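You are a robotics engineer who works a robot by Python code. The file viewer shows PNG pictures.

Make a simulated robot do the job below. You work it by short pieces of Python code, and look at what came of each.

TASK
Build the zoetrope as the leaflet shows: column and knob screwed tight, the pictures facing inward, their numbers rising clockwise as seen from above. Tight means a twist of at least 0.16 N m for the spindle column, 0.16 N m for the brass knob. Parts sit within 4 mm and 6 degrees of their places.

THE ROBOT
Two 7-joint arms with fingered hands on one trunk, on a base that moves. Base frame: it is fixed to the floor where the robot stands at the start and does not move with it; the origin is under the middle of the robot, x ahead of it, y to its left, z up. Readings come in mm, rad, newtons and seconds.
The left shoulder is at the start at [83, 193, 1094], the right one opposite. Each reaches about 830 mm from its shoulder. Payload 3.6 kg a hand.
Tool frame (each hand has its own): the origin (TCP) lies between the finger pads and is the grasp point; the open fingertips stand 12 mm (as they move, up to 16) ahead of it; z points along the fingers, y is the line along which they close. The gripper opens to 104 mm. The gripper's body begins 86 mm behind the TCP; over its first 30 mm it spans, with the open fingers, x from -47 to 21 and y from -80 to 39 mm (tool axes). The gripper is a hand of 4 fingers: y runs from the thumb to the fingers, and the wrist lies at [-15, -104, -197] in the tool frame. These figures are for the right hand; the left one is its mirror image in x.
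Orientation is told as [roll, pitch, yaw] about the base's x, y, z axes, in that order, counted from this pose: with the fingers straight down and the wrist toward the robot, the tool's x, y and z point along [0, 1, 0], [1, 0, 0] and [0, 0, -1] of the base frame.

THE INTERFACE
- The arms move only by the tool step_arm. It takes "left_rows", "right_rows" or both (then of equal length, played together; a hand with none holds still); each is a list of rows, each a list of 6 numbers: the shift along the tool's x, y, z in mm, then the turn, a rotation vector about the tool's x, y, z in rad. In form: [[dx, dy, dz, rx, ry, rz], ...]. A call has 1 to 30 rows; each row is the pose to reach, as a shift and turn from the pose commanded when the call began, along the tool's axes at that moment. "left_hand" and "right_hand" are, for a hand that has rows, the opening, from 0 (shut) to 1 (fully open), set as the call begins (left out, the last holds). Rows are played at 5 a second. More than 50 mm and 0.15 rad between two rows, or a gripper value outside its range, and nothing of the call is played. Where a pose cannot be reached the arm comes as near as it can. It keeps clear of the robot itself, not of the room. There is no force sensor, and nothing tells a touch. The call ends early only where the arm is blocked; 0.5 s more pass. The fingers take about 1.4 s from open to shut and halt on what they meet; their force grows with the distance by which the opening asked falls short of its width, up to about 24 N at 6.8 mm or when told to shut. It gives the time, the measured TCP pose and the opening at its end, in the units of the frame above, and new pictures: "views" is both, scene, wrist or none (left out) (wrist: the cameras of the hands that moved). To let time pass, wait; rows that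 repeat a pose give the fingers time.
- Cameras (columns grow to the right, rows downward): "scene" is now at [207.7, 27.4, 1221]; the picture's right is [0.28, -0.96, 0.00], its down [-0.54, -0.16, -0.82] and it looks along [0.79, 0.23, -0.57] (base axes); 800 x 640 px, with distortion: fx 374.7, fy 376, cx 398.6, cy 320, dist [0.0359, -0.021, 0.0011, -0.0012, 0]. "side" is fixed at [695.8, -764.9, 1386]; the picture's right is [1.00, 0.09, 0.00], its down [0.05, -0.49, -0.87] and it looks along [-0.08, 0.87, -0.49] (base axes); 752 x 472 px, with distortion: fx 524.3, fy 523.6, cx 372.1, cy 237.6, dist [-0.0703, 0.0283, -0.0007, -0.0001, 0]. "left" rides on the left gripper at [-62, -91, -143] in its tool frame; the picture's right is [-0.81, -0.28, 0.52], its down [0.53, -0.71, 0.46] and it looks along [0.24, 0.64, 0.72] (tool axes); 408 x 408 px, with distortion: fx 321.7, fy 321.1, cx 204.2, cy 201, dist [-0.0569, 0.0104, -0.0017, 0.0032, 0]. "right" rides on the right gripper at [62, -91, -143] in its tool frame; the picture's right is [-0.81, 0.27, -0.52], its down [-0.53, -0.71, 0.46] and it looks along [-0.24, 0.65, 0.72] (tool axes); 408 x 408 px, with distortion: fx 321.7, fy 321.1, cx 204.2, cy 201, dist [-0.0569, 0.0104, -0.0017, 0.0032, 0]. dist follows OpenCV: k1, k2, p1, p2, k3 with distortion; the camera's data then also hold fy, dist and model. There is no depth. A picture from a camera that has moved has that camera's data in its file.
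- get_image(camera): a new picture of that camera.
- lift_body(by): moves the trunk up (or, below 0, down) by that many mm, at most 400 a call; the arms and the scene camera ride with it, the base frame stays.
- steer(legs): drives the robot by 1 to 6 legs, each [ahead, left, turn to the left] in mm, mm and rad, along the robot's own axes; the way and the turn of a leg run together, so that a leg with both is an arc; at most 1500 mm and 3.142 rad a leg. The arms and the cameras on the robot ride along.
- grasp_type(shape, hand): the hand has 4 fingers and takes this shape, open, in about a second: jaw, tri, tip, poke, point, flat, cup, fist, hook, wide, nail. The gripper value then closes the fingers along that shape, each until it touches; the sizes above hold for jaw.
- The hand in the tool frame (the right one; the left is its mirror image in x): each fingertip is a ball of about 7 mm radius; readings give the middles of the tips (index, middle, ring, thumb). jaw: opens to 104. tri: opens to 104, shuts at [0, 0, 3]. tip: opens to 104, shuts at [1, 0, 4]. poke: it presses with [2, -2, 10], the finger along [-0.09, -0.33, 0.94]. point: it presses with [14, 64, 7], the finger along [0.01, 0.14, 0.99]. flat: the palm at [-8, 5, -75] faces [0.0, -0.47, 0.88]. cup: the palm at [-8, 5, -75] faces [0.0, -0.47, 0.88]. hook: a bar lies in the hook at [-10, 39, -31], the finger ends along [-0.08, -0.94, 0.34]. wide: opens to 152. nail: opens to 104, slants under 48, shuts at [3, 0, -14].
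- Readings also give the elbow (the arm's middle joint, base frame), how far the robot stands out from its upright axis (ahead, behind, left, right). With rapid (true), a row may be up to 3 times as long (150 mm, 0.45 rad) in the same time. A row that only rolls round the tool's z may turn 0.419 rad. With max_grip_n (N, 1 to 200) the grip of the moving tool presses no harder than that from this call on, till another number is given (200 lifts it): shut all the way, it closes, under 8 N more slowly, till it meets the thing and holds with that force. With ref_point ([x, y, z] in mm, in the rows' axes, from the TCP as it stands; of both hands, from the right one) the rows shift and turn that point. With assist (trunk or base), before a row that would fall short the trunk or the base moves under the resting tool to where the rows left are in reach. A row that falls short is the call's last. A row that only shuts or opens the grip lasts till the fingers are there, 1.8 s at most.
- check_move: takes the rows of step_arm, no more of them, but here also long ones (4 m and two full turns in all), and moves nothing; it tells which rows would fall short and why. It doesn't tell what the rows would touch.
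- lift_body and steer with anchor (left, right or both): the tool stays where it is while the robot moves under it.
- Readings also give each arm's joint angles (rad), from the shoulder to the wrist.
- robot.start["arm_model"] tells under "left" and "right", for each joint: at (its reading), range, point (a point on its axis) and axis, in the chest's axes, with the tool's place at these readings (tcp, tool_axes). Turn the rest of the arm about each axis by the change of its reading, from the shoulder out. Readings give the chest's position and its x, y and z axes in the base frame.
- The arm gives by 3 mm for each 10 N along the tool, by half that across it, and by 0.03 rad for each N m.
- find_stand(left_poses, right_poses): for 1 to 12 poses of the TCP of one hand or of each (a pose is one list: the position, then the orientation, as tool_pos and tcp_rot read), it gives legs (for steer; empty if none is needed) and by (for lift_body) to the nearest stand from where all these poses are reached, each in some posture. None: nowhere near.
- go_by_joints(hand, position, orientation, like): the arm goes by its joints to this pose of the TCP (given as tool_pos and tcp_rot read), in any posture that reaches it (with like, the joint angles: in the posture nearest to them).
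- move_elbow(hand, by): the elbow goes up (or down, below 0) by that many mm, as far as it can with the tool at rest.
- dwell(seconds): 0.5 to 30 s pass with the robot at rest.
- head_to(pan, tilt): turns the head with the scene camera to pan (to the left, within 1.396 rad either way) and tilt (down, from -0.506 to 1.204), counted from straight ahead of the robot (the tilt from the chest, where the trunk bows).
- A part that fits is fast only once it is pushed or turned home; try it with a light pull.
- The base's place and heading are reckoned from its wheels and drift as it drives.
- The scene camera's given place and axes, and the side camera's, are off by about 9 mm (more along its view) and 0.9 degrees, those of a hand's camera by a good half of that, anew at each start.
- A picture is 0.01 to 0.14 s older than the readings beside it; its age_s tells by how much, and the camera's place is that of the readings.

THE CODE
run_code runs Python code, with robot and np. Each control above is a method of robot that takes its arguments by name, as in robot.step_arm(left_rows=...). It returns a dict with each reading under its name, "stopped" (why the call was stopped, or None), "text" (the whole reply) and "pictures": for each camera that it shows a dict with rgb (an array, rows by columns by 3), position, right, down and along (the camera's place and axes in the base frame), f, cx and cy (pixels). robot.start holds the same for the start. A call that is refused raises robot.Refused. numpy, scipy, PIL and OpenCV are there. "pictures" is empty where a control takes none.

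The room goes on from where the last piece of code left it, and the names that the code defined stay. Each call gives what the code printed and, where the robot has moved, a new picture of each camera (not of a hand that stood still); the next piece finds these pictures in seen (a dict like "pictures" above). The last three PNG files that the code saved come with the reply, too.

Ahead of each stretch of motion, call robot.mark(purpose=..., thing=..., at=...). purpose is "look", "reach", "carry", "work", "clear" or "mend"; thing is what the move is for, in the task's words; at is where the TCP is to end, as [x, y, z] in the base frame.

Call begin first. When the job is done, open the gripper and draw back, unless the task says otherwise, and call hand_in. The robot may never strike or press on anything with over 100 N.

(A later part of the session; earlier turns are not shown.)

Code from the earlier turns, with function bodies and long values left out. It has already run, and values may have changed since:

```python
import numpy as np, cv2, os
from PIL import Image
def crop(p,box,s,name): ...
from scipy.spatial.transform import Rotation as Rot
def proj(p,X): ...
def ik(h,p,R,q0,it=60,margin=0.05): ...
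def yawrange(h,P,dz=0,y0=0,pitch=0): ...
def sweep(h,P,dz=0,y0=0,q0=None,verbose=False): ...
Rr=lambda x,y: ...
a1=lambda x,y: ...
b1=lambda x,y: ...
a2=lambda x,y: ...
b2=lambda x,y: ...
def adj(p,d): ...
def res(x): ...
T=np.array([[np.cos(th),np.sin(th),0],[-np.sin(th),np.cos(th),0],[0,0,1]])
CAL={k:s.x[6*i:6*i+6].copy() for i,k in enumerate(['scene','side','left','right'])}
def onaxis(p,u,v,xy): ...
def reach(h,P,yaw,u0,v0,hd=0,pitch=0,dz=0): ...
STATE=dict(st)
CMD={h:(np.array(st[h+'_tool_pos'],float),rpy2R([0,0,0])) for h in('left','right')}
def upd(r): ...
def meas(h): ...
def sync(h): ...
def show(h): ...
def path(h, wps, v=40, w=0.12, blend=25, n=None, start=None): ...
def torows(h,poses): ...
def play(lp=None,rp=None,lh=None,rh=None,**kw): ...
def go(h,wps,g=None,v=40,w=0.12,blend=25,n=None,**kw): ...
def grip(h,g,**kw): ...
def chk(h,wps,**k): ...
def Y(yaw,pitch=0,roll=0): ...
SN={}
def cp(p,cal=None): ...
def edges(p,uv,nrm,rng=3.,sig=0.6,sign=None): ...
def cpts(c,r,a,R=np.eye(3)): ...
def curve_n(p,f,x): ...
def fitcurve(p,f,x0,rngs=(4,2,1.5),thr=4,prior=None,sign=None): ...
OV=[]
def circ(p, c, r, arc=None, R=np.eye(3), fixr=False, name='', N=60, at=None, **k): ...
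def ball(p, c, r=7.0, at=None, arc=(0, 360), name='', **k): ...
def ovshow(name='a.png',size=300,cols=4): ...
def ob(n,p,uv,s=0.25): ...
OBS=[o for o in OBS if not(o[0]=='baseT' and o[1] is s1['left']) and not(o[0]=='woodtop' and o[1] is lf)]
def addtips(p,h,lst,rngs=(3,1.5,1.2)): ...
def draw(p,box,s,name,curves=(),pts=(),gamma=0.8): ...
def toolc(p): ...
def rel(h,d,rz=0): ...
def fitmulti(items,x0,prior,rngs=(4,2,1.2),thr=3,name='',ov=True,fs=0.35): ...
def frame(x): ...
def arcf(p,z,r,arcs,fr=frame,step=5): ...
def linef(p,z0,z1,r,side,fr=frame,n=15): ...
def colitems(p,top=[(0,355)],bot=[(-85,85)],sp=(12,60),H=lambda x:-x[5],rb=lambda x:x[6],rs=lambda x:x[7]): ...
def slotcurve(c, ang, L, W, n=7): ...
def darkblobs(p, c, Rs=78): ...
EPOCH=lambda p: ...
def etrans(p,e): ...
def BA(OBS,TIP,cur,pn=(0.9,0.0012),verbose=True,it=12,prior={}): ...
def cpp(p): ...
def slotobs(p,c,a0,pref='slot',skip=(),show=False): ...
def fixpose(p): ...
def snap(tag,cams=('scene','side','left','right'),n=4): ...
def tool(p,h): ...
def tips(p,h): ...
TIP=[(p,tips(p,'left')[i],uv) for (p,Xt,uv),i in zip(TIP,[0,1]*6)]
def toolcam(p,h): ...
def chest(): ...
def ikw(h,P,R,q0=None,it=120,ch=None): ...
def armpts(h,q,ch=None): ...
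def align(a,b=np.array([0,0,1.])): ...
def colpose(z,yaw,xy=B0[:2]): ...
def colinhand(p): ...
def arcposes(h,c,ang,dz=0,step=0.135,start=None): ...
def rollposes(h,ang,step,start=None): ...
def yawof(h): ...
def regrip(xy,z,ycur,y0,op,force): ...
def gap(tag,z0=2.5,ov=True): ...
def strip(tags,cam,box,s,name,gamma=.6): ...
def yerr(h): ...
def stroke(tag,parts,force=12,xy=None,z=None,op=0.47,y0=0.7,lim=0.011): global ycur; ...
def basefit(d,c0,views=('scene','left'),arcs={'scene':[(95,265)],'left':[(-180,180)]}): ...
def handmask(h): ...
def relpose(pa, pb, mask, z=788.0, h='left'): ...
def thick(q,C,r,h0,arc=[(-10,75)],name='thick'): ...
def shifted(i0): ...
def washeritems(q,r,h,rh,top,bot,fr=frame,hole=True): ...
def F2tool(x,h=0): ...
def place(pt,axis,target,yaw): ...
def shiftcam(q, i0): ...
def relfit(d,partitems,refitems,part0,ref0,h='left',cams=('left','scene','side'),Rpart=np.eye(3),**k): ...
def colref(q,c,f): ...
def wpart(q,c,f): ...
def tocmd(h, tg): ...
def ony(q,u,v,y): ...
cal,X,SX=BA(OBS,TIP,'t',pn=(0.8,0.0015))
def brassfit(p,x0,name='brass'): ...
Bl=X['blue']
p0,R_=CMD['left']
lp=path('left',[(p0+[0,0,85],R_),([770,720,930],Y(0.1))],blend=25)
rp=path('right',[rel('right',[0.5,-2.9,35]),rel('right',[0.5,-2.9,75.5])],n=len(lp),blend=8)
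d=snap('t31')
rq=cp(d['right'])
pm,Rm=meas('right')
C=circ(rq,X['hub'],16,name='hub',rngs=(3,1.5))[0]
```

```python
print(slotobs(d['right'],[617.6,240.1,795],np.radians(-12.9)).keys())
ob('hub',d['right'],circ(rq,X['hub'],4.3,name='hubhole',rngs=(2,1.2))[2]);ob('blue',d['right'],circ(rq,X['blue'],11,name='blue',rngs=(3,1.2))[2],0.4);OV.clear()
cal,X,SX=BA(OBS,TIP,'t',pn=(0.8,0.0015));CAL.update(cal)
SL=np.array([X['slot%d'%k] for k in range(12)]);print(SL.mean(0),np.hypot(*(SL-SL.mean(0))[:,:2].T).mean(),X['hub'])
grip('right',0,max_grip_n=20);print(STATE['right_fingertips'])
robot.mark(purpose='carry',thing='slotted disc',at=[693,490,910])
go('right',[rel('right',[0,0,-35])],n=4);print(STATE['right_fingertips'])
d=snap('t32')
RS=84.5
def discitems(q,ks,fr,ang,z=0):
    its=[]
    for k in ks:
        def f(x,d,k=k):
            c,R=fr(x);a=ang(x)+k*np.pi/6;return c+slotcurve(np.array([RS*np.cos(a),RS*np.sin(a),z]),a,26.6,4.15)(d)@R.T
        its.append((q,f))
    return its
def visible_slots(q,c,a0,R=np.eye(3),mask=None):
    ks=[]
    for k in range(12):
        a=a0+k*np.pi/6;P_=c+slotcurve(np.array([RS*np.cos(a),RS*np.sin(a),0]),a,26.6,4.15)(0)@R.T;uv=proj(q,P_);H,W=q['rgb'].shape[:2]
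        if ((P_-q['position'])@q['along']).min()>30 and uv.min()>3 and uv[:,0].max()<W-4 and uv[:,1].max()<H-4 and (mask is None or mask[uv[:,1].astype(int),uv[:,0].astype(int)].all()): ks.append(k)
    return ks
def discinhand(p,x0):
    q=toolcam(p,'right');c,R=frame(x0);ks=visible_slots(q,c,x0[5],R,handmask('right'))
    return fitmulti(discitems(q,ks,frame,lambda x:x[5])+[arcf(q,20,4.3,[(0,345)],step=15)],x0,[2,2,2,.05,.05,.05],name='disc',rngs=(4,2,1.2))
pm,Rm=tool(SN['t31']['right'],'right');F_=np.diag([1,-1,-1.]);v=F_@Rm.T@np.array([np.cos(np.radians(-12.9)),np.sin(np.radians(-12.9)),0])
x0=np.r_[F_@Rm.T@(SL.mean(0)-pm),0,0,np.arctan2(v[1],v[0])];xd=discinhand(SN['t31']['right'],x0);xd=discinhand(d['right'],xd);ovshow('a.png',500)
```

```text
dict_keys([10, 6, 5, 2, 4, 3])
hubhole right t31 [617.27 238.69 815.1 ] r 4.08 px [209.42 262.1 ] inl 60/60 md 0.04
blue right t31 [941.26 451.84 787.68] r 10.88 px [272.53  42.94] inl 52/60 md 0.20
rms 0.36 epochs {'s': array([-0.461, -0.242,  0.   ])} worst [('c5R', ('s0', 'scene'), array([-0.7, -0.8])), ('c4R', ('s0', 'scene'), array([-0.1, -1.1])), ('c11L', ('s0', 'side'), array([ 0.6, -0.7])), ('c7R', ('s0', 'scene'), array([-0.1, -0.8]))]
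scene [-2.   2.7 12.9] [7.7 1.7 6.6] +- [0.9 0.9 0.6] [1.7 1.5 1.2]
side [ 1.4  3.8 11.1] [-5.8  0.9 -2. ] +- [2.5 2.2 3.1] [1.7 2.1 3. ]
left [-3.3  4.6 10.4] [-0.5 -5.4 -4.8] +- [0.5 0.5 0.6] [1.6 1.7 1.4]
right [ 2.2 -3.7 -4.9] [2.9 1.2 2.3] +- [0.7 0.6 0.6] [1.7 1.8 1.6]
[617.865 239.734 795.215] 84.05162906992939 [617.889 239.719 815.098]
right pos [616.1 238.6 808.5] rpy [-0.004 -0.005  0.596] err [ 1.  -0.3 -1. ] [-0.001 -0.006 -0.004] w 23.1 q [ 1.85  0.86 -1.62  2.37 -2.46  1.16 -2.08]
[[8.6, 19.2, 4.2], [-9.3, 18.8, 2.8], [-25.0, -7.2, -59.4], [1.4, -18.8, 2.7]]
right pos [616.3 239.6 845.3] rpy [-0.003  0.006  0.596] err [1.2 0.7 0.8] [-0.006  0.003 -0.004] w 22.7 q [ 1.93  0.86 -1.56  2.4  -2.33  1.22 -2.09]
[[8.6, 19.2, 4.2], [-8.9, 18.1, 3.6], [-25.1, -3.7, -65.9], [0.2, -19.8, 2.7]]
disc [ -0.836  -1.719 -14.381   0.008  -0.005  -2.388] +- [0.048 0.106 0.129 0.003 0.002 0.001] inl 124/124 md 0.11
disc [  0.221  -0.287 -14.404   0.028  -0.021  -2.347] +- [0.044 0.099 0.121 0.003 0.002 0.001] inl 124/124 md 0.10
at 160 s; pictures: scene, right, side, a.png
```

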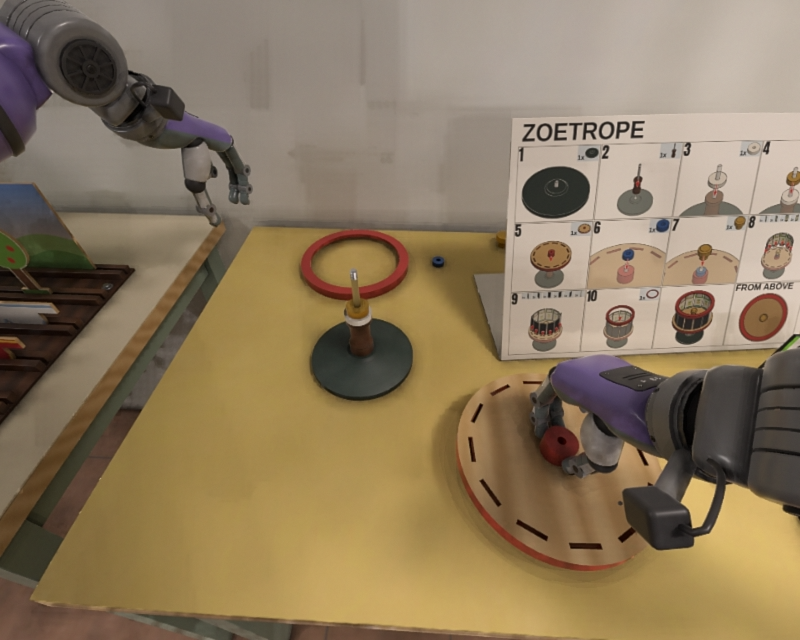

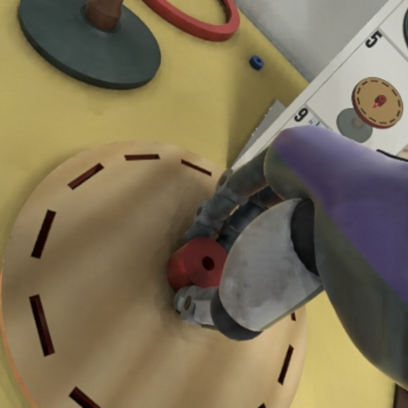

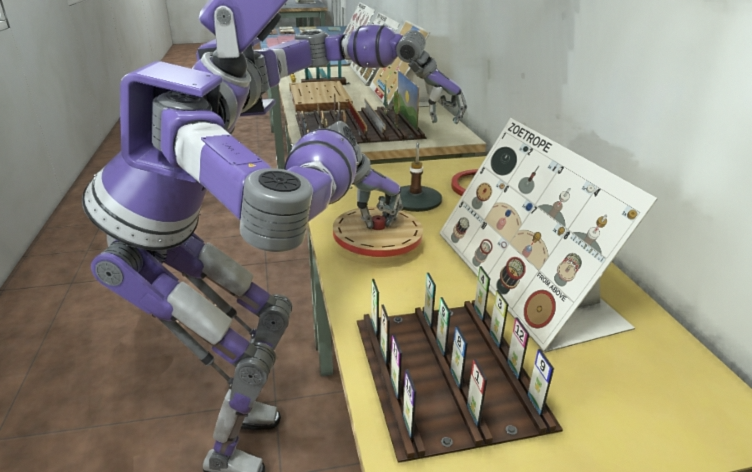

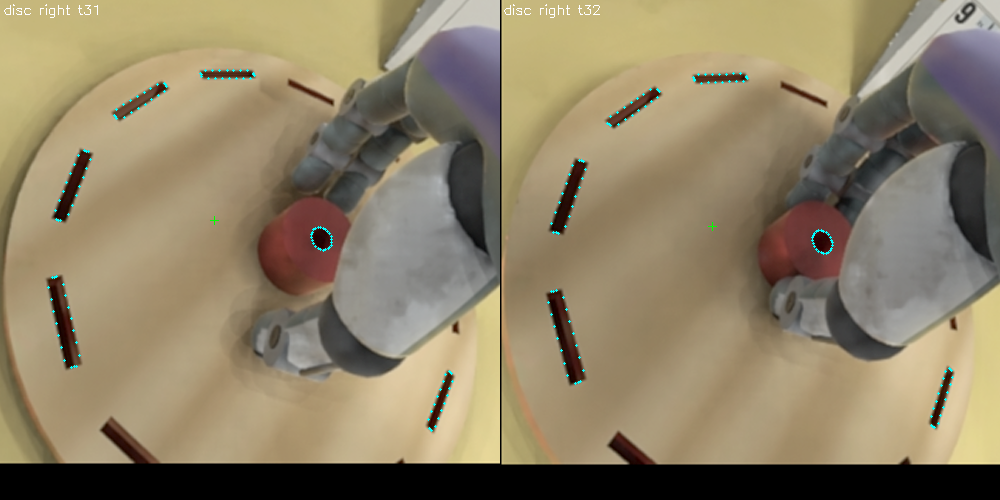

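```python
RS=84.0;xd=discinhand(d['right'],xd);OV.clear()
pt,axs=F2tool(xd,15);print(pt,axs);S=np.array([693.4,490.4,935.0])
tg=place(pt,axs,S+[0,0,8],0.8);p0,R_=CMD['right']
go('right',[([632,290,985],tg[1]),(tg[0]+[-5,-20,12],tg[1]),tg],blend=30)
d=snap('t33');xd=discinhand(d['right'],xd);pm,Rm=meas('right');pt,axs=F2tool(xd,15);print('hole bottom',pm+Rm@pt,'axis',Rm@axs);OV.clear()
crop(d['scene'],(240,180,480,420),4,'a.png');crop(d['side'],(360,105,480,215),8,'c.png')
```

```text
disc [  0.603   0.215 -13.465   0.028  -0.021  -2.347] +- [0.047 0.11  0.131 0.003 0.002 0.001] inl 124/124 md 0.11
[ 0.912 -0.634 28.456] [ 0.021 -0.028  0.999]
right pos [693.5 490.  969.9] rpy [-0.023 -0.022  0.804] err [-0.  -0.1 -1.6] [-0.006  0.002  0.004] w 22.1 q [ 2.24  0.03 -1.46  1.56 -1.96  1.21 -2.34]
disc [  0.756   0.083 -13.631   0.03   -0.021  -2.342] +- [0.05  0.12  0.142 0.003 0.002 0.001] inl 124/124 md 0.19
hole bottom [693.267 490.356 941.257] axis [-0.004 -0.007 -1.   ]
at 163 s; pictures: scene, right, side, a.png, c.png
```

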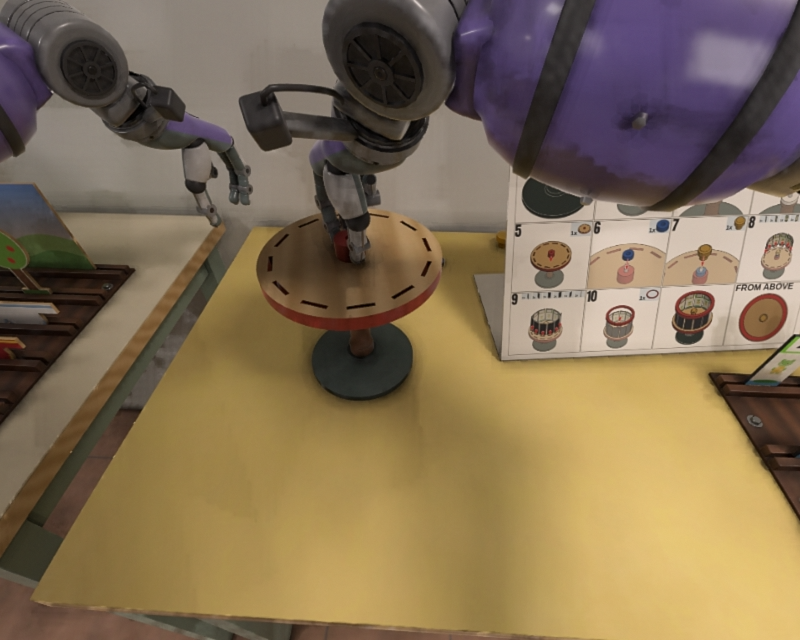

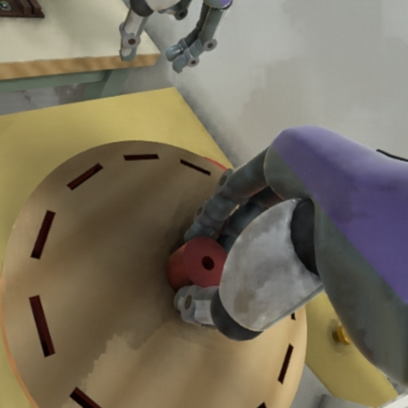

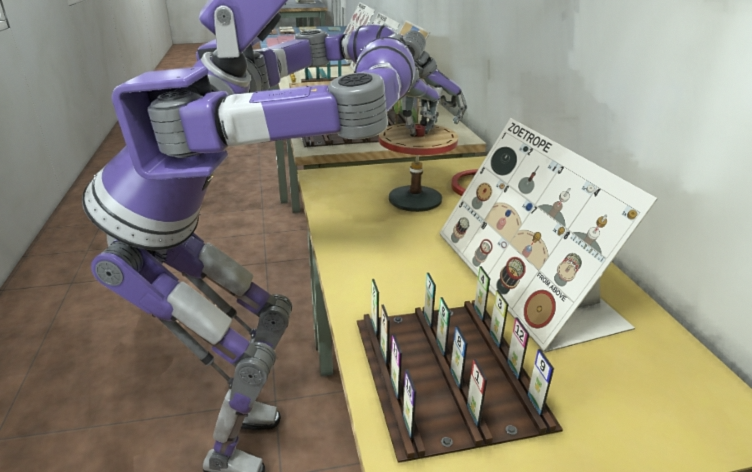

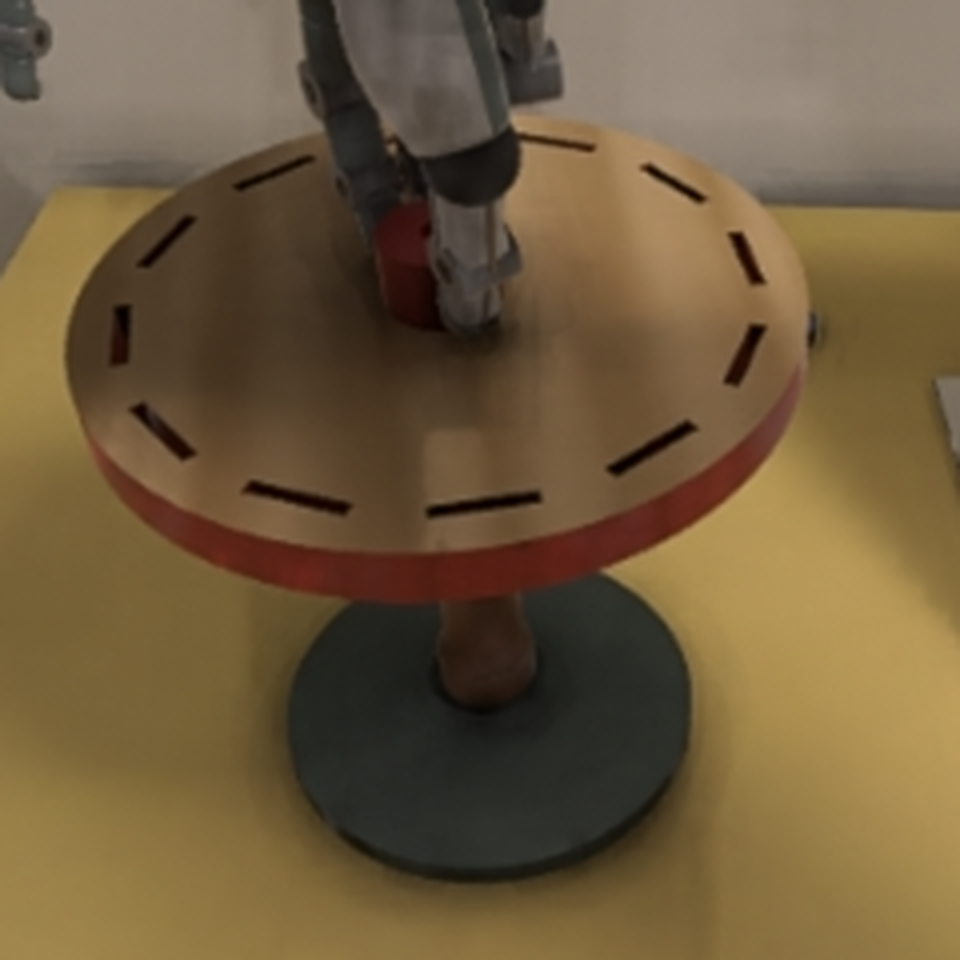

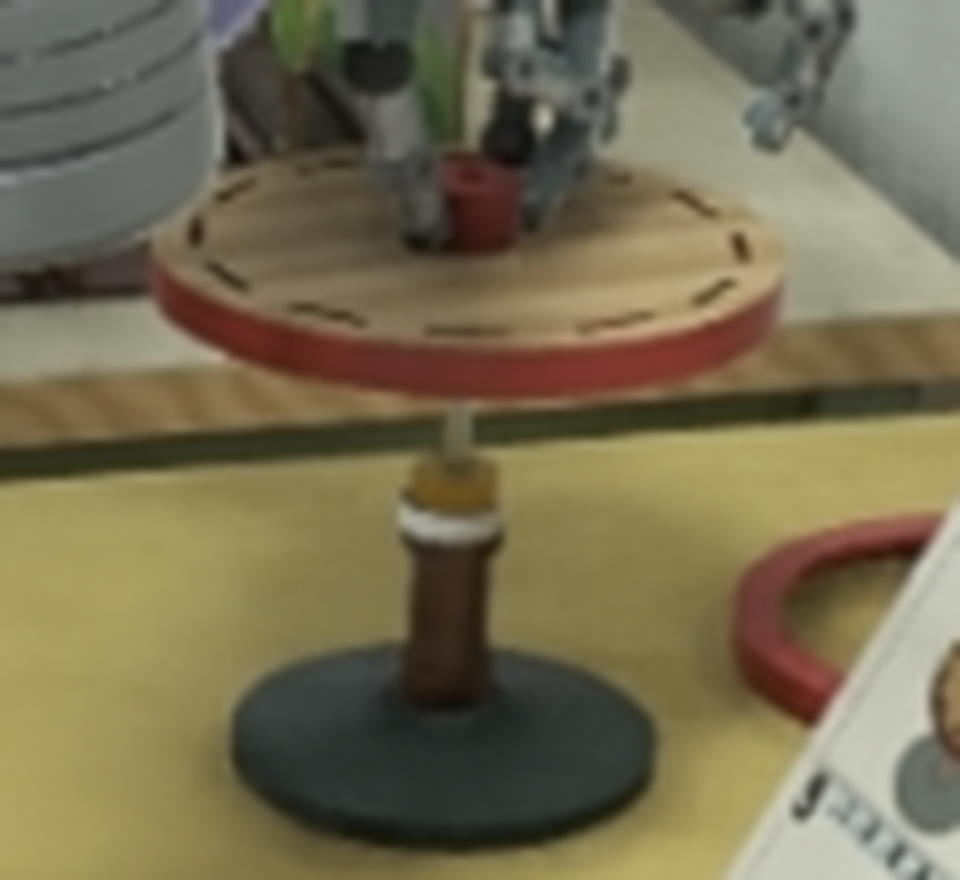

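```python
sq=cp(d['scene']);dq=cp(d['side']);c,R=frame(xd);cw=pm+Rm@F_@c;Rw=Rm@F_@R;v=Rw@[np.cos(xd[5]),np.sin(xd[5]),0];a0=np.arctan2(v[1],v[0]);print(cw,a0)
ks=[k for k in range(12) if not 0.2<((a0+k*np.pi/6)%(2*np.pi))<0.85]
xs=fitmulti(discitems(sq,ks,frame,lambda x:x[5]),[*cw,0,0,a0],[2,2,2,.02,.02,.02],name='scene')
bs=fitmulti([arcf(sq,-10.3,70,[(-60,60)]),arcf(sq,0,70,[(90,130),(230,270)])],[693,490.7,790.3,0,0],[2,2,.05,.001,.001],name='base');print('scene rel',xs[:3]-bs[:3])
xs2=fitmulti([arcf(dq,0,100,[(-85,85)]),arcf(dq,-15,100,[(-85,85)])],[*cw,0,0],[2,.05,2,.002,.002],name='side')
bs2=fitmulti([arcf(dq,-10.3,70,[(-80,80)]),arcf(dq,0,70,[(90,150),(210,270)])],[693,490.5,790.3,0,0],[2,.05,2,.001,.001],name='base');print('side rel',xs2[:3]-bs2[:3])
ovshow('a.png',400)
```

```text
[693.332 490.464 956.256] 0.032865469694807053
scene [693.815 491.558 956.547  -0.007   0.003   0.032] +- [0.28  0.168 0.229 0.001 0.001 0.001] inl 216/220 md 0.10
base [693.861 490.854 790.289  -0.      0.   ] +- [0.229 0.225 0.088 0.002 0.002] inl 42/43 md 0.19
scene rel [ -0.045   0.704 166.258]
side [695.044 490.465 958.754   0.012  -0.001] +- [0.652 0.083 1.087 0.014 0.003] inl 53/70 md 0.11
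base [693.332 490.503 790.052  -0.001  -0.   ] +- [0.522 0.084 0.313 0.004 0.002] inl 59/59 md 0.18
side rel [  1.712  -0.038 168.702]
at 163 s; pictures: a.png
```

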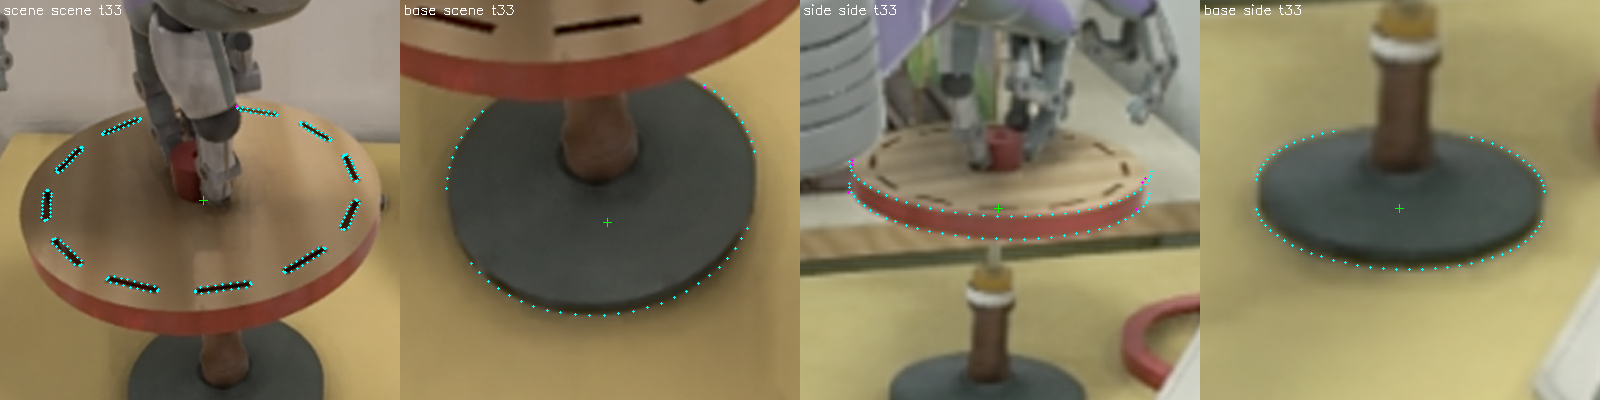

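```python
p0,R_=CMD['right'];Rl=Rot.from_rotvec([0.006,-0.003,0]).as_matrix()@R_;dp=R_@pt-Rl@pt
go('right',[(p0+dp+[-0.3,-0.4,-3],Rl),(p0+dp+[-0.3,-0.4,-11],Rl)],n=5,blend=1)
d=snap('t34',('right','scene'));xd=discinhand(d['right'],xd);OV.clear()
```

```text
right pos [693.7 489.9 960.7] rpy [-0.02  -0.036  0.804] err [0.6 0.4 0.2] [ 0.    -0.002  0.004] w 22.4 q [ 2.22  0.04 -1.48  1.59 -1.98  1.19 -2.32]
disc [  0.833   0.247 -13.652   0.032  -0.022  -2.339] +- [0.049 0.123 0.138 0.003 0.002 0.001] inl 124/124 md 0.11
at 164 s; pictures: scene, right, side
```

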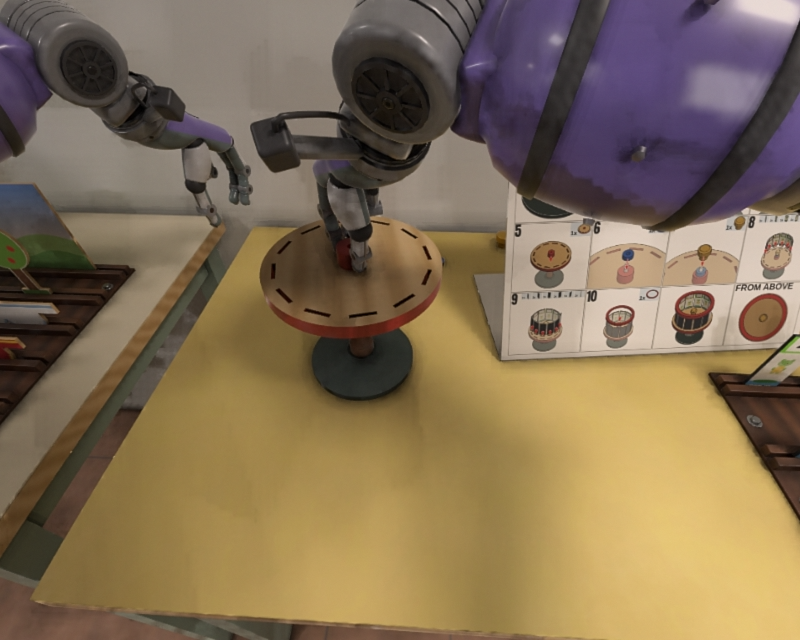

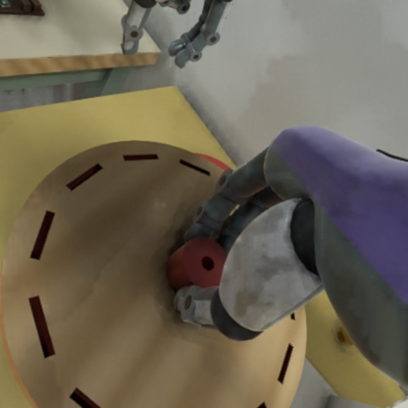

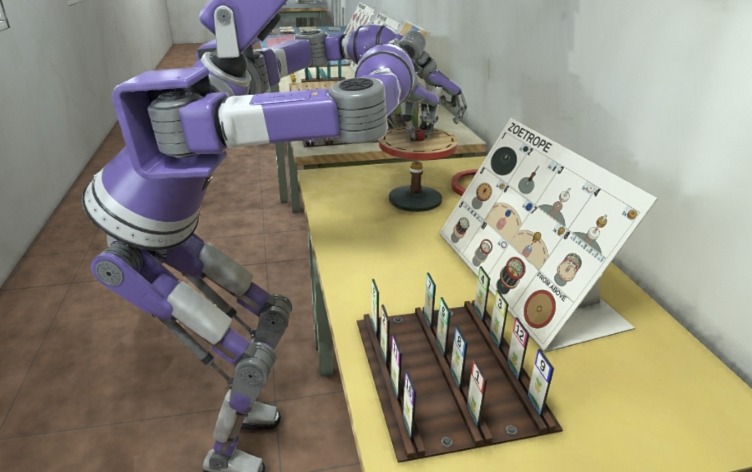

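```python
def discscene(tag,x0,skip=(0.2,0.85),name=None,ov=False):
    sq=cp(SN[tag]['scene']);ks=[k for k in range(12) if not skip[0]<((x0[5]+k*np.pi/6)%(2*np.pi))<skip[1]]
    return fitmulti(discitems(sq,ks,frame,lambda x:x[5]),x0,[2,2,2,.02,.02,.02],name=name or tag,ov=ov)
xs=discscene('t34',xs-[0,0,10.5,0,0,0])
p0,R_=CMD['right'];go('right',[(p0+[0,0,-6],R_)],n=3)
d=snap('t35',('right','scene'));xs=discscene('t35',xs-[0,0,5,0,0,0]);xd=discinhand(d['right'],xd);OV.clear()
```

```text
t34 [693.847 490.495 946.561   0.006  -0.001   0.035] +- [0.267 0.164 0.228 0.001 0.001 0.001] inl 218/220 md 0.10
right pos [694.1 488.6 954. ] rpy [-0.02  -0.036  0.804] err [ 1.  -0.9 -0.5] [ 0.    -0.002  0.004] w 22.4 q [ 2.22  0.05 -1.48  1.59 -2.    1.18 -2.31]
t35 [694.078 490.234 940.657   0.014   0.006   0.034] +- [0.279 0.169 0.244 0.001 0.001 0.001] inl 216/220 md 0.09
disc [  1.058   0.218 -13.676   0.031  -0.034  -2.339] +- [0.049 0.115 0.136 0.003 0.002 0.001] inl 124/124 md 0.17
at 165 s; pictures: scene, right, side
```

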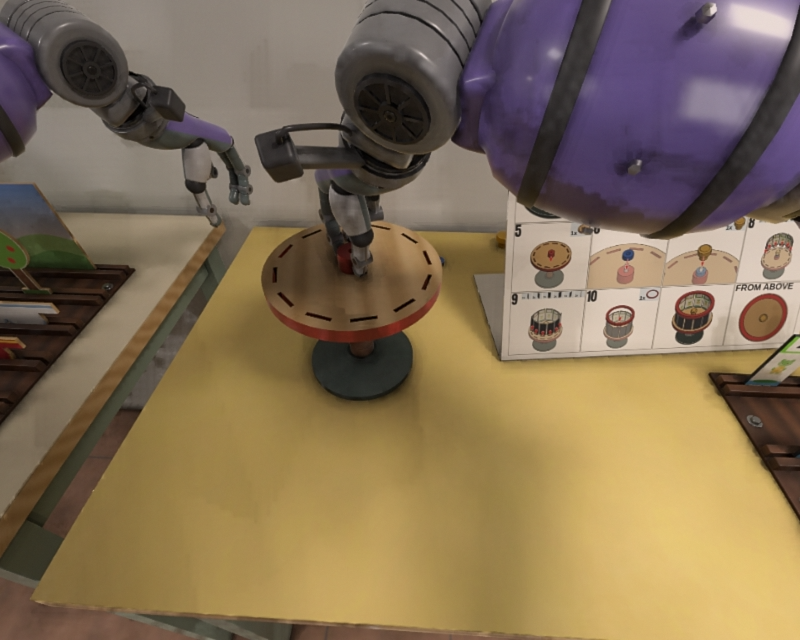

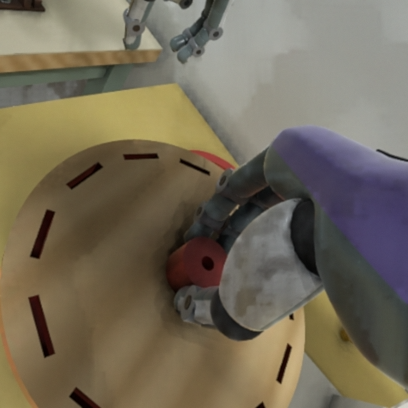

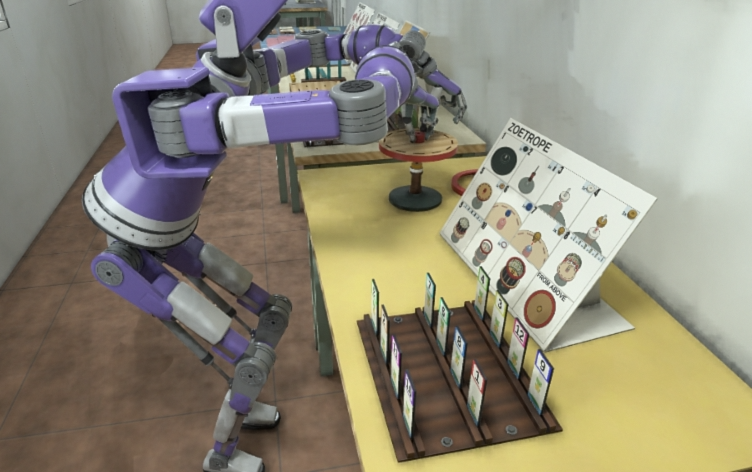

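```python
p0,R_=CMD['right'];go('right',[(p0+[-0.3,0.3,-45.3],R_)],v=9)
d=snap('t36',('right','scene','side'));xs=discscene('t36',xs-[0,0,44,0,0,0]);xd=discinhand(d['right'],xd);OV.clear()
crop(d['side'],(360,115,480,225),8,'c.png');crop(d['right'],(150,200,270,320),6,'a.png')
```

```text
STOPPED stopped in row 6 (right hand): the arm was blocked; the commanded pose is now the measured one
clock: 166.5
left_tool_pos: [766.9, 718.4, 931.2]
left_tcp_rot: [0.004, -0.003, 0.105]
left_width: 43.5
left_shape: tri
left_fingertips: [[-8.8, 28.9, 4.1], [9.7, 28.3, 3.0], [24.5, -6.5, -55.1], [-0.3, -30.5, 2.6]]
left_joint angles: [2.25, 1.321, -1.602, 1.625, 1.325, -1.049, 0.463]
left_elbow: [377.6, 778.6, 1106.0]
right_tool_pos: [695.2, 490.8, 954.5]
right_tcp_rot: [-0.015, -0.058, 0.805]
right_width: 21.3
right_shape: tri
right_fingertips: [[7.8, 16.8, 3.8], [-9.1, 14.8, 2.7], [-25.1, -3.7, -65.9], [-0.9, -20.2, 2.8]]
right_joint angles: [2.21, 0.051, -1.489, 1.597, -2.018, 1.164, -2.302]
right_elbow: [591.3, 112.5, 1121.7]
right joints allow a turn about the tool's z of: [1.222, -0.349]
trunk travel left (down, up): [-328.0, 208.0]
robot x, y, heading: [196.8, 291.8, 0.01]
stands out: [638.0, 279.0, 553.0, 260.0]
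chest position: [260.7, 289.3, 1107.6]
chest axes: [[0.8405, 0.0081, -0.5418], [-0.0092, 1.0, 0.0007], [0.5418, 0.0044, 0.8405]]
head pan, tilt: [0.351, 0.799]
stopped in row 6 (right hand): the arm was blocked; the commanded pose is now the measured one
right pos [695.2 490.8 954.5] rpy [-0.015 -0.058  0.805] err [ 2.4  1.  45.3] [ 0.02  -0.014  0.005] w 21.3 q [ 2.21  0.05 -1.49  1.6  -2.02  1.16 -2.3 ]
t36 [695.316 492.467 895.227   0.12   -0.006   0.01 ] +- [0.921 0.527 0.98  0.007 0.005 0.003] inl 44/220 md 0.36
disc [  1.402   2.613 -13.54    0.06   -0.016  -2.329] +- [0.093 0.19  0.206 0.007 0.004 0.002] inl 63/124 md 0.45
at 166 s; pictures: scene, side, c.png, a.png
```

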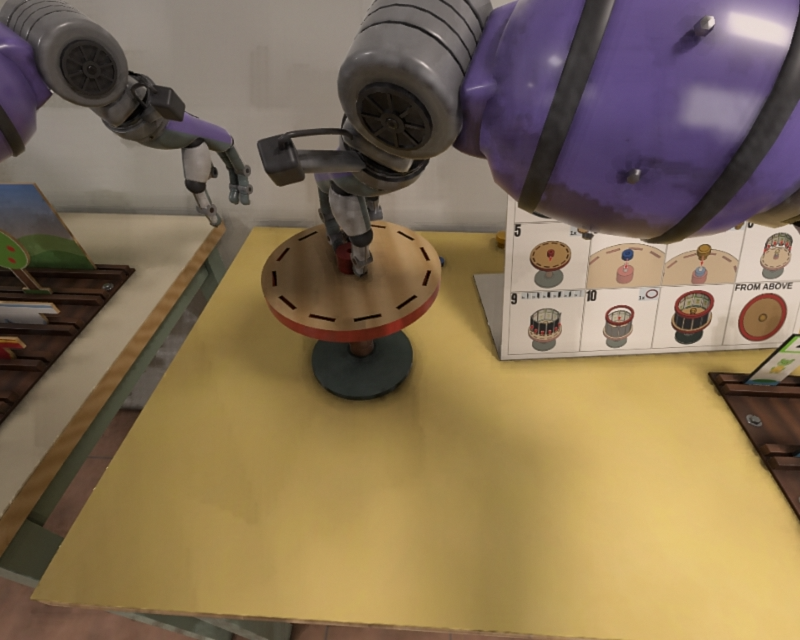

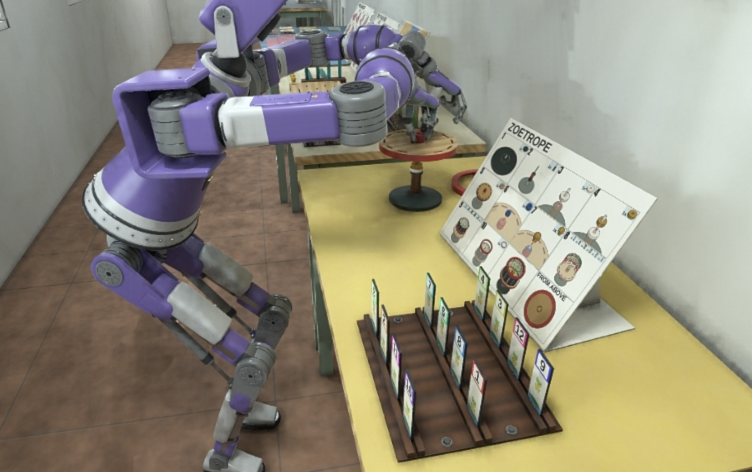

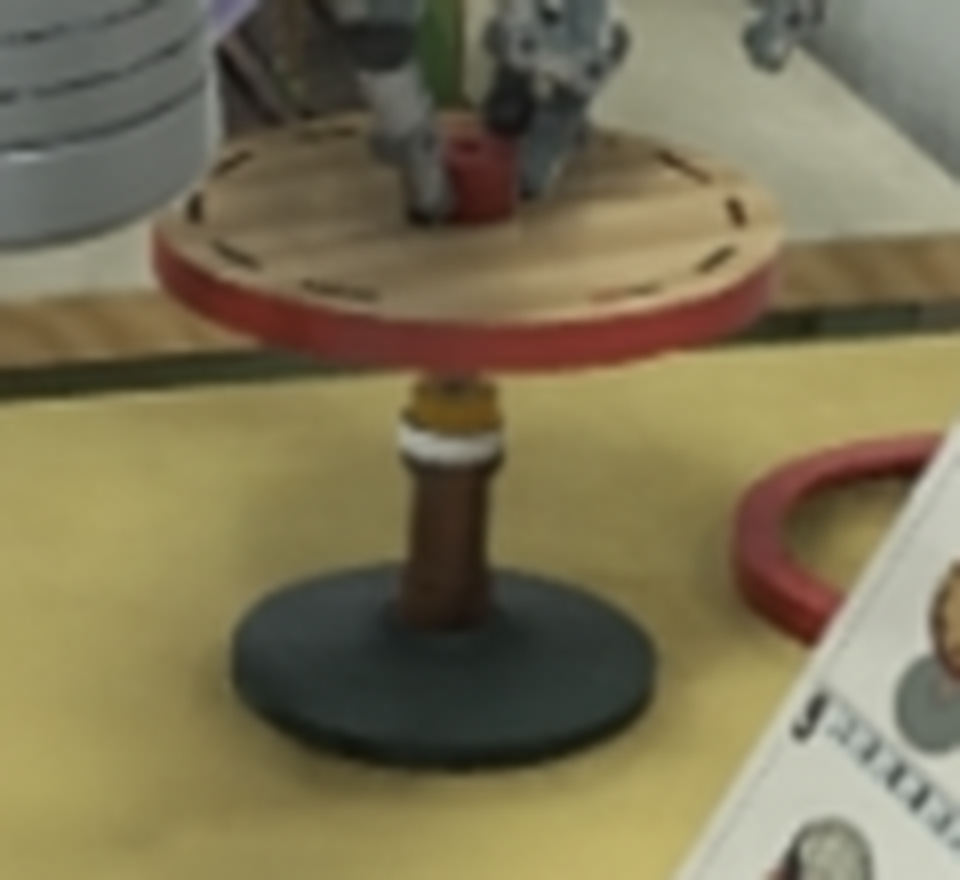

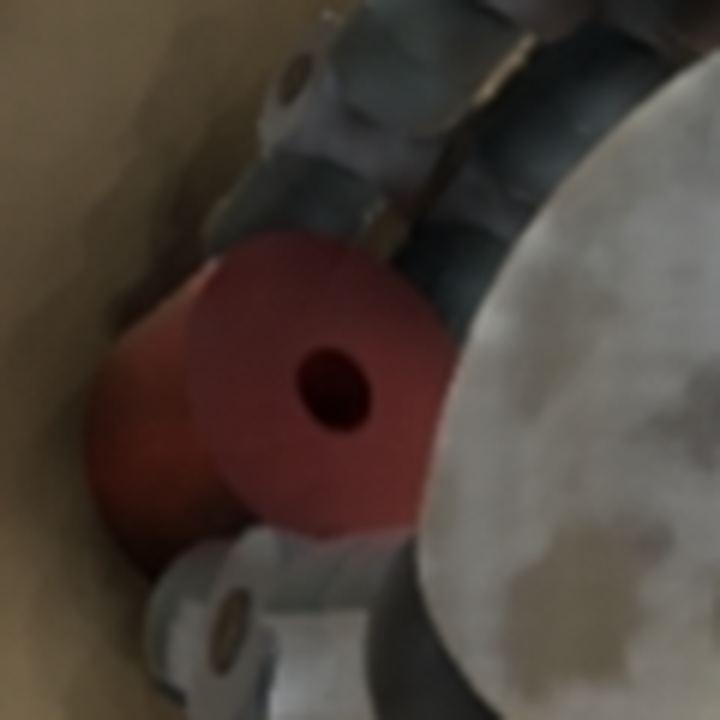

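```python
sync('right')
xs=discscene('t36',np.array([694,490.3,940.7,0.014,0.0,0.034]),ov=True);xs=discscene('t36',xs)
pm,Rm=meas('right');c,R=frame(xs);ci=F_@Rm.T@(c-pm);Ri=F_@Rm.T@R;print(ci,Ri[:,2])
xd=discinhand(d['right'],np.array([*ci,-Ri[1,2],Ri[0,2],-2.339]));xd=discinhand(d['right'],xd)
pt,axs=F2tool(xd,15);print('hole bottom',pm+Rm@pt,'axis',Rm@axs)
for t_ in('t34','t35','t36'):
    sq=cp(SN[t_]['scene']);bs=fitmulti([arcf(sq,-10.3,70,[(-60,60)]),arcf(sq,0,70,[(90,110),(250,270)])],[693,490.7,790.3,0,0],[2,2,.05,.001,.001],name='base'+t_,ov=False)
print(circ(cp(d['right']),pm+Rm@F2tool(xd,-20)[0],4.2,name='hole',rngs=(1.5,1.2))[1])
ovshow('a.png',400)
strip(['t13','t20'],'right',(300,0,360,60),9,'b.png',.9);crop(SN['t23']['left'],(178,228,228,268),18,'c.png')
```

```text
t36 [693.676 491.027 940.565  -0.003  -0.004   0.091] +- [0.281 0.171 0.247 0.001 0.001 0.001] inl 215/220 md 0.10
t36 [693.677 491.03  940.568  -0.002  -0.004   0.091] +- [0.282 0.171 0.247 0.001 0.001 0.001] inl 216/220 md 0.10
[  1.465   1.696 -13.837] [-0.01  -0.057  0.998]
disc [  1.43    2.295 -13.715   0.057  -0.011  -2.284] +- [0.05  0.114 0.138 0.003 0.002 0.001] inl 123/124 md 0.15
disc [  1.438   2.273 -13.732   0.057  -0.01   -2.284] +- [0.05  0.111 0.138 0.003 0.002 0.001] inl 121/124 md 0.17
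hole bottom [693.352 490.549 925.639] axis [ 0.004 -0.003 -1.   ]
baset34 [693.856 490.853 790.296   0.      0.   ] +- [0.223 0.239 0.084 0.002 0.002] inl 35/35 md 0.19
baset35 [693.844 490.815 790.295   0.      0.   ] +- [0.214 0.244 0.084 0.002 0.002] inl 35/35 md 0.11
baset36 [693.778 490.879 790.296   0.      0.   ] +- [0.212 0.24  0.084 0.002 0.002] inl 33/35 md 0.10
hole right t36 [693.11 490.63 960.64] r 4.03 px [205.32 264.45] inl 60/60 md 0.02
4.032394132090667
at 166 s; pictures: a.png, b.png, c.png
```

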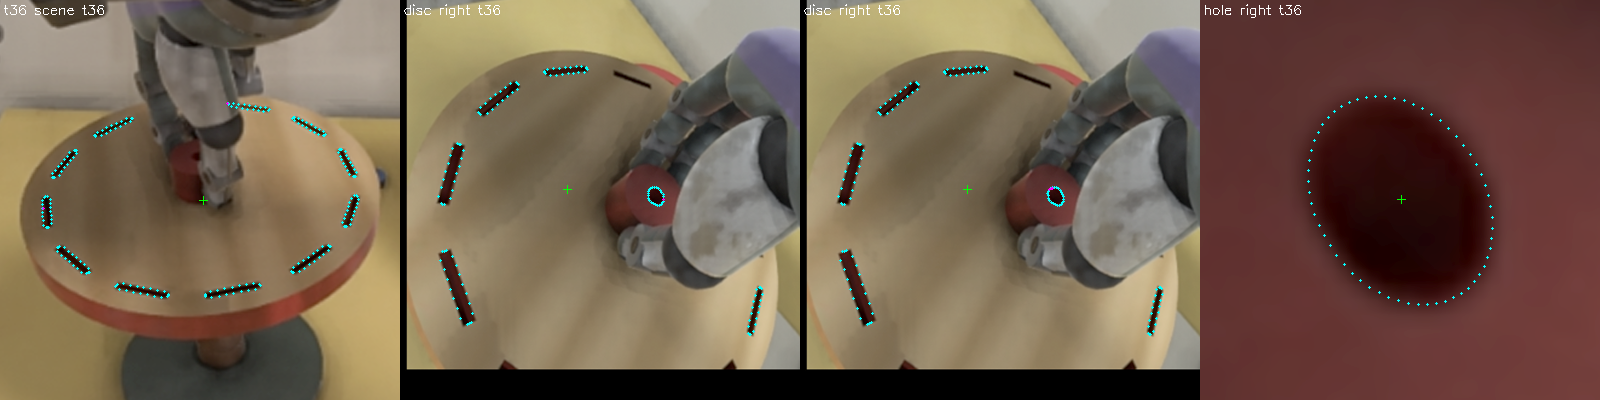

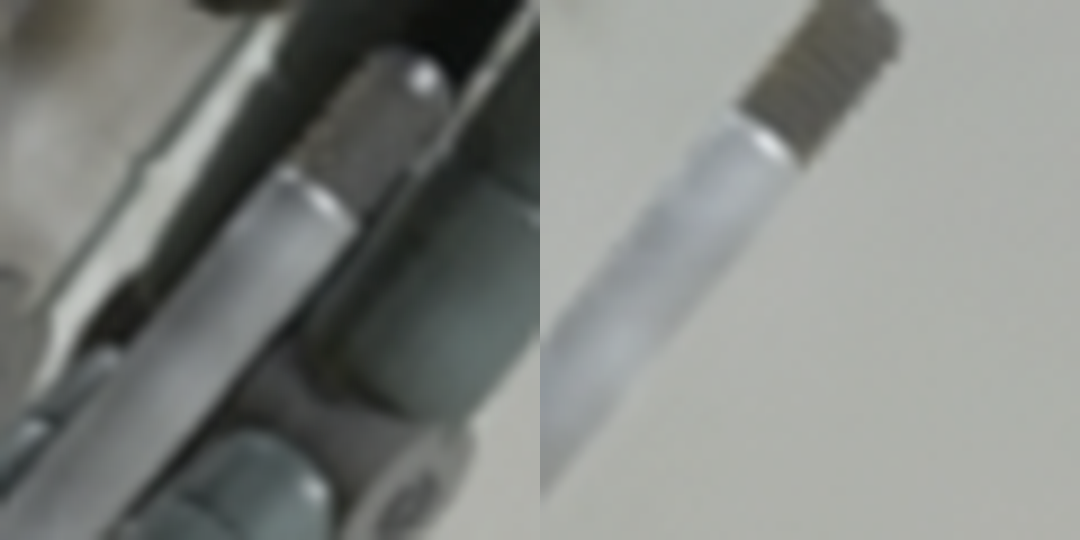

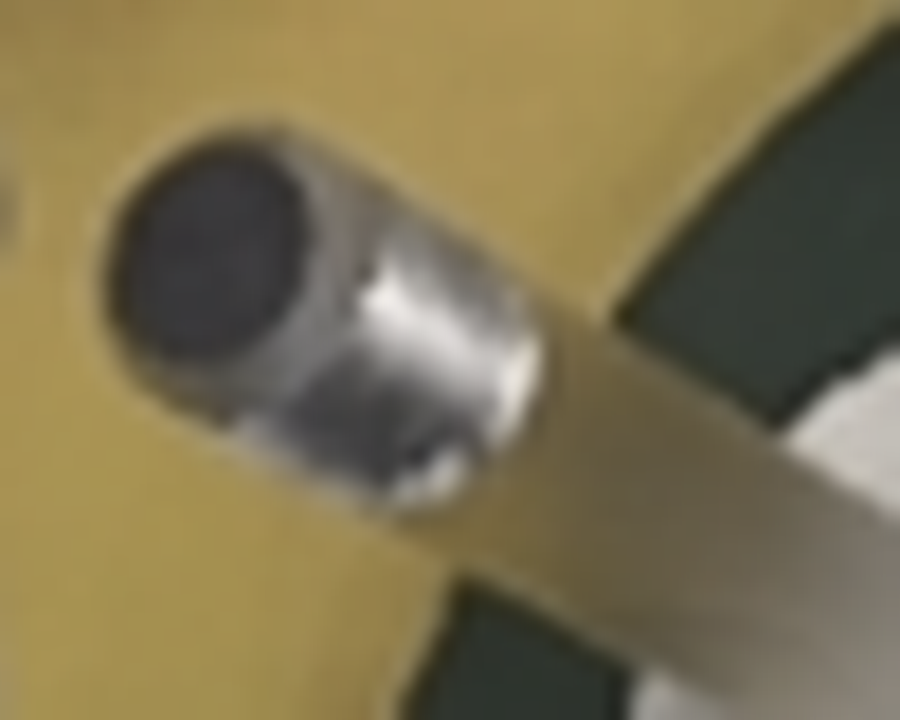

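```python
import inspect
d=snap('t37')
Image.fromarray(d['scene']['rgb']).resize((1200,960)).save('a.png')
crop(d['right'],(0,0,408,408),2.4,'b.png')
crop(d['left'],(0,0,408,408),2.4,'c.png')
show('right');show('left')
print(STATE['text'] if 'text' in STATE else '')
```

```text
right pos [695.2 490.8 954.5] rpy [-0.015 -0.058  0.805] err [0. 0. 0.] [0. 0. 0.] w 21.3 q [ 2.21  0.05 -1.49  1.6  -2.02  1.16 -2.3 ]
left pos [766.9 718.4 931.2] rpy [ 0.004 -0.003  0.105] err [-3.1 -1.6  1.2] [ 0.004 -0.003  0.005] w 43.5 q [ 2.25  1.32 -1.6   1.62  1.32 -1.05  0.46]
clock: 166.5
left_tool_pos: [766.9, 718.4, 931.2]
left_tcp_rot: [0.004, -0.003, 0.105]
left_width: 43.5
left_shape: tri
left_fingertips: [[-8.8, 28.9, 4.1], [9.7, 28.3, 3.0], [24.5, -6.5, -55.1], [-0.3, -30.5, 2.6]]
left_joint angles: [2.25, 1.321, -1.602, 1.625, 1.325, -1.049, 0.463]
left_elbow: [377.6, 778.6, 1106.0]
right_tool_pos: [695.2, 490.8, 954.5]
right_tcp_rot: [-0.015, -0.058, 0.805]
right_width: 21.3
right_shape: tri
right_fingertips: [[7.8, 16.8, 3.8], [-9.1, 14.8, 2.7], [-25.1, -3.7, -65.9], [-0.9, -20.2, 2.8]]
right_joint angles: [2.21, 0.051, -1.489, 1.597, -2.018, 1.164, -2.302]
right_elbow: [591.3, 112.5, 1121.7]
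right joints allow a turn about the tool's z of: [1.222, -0.349]
trunk travel left (down, up): [-328.0, 208.0]
robot x, y, heading: [196.8, 291.8, 0.01]
stands out: [638.0, 279.0, 553.0, 260.0]
chest position: [260.7, 289.3, 1107.6]
chest axes: [[0.8405, 0.0081, -0.5418], [-0.0092, 1.0, 0.0007], [0.5418, 0.0044, 0.8405]]
head pan, tilt: [0.351, 0.799]
stopped in row 6 (right hand): the arm was blocked; the commanded pose is now the measured one
at 166 s; pictures: a.png, b.png, c.png
```

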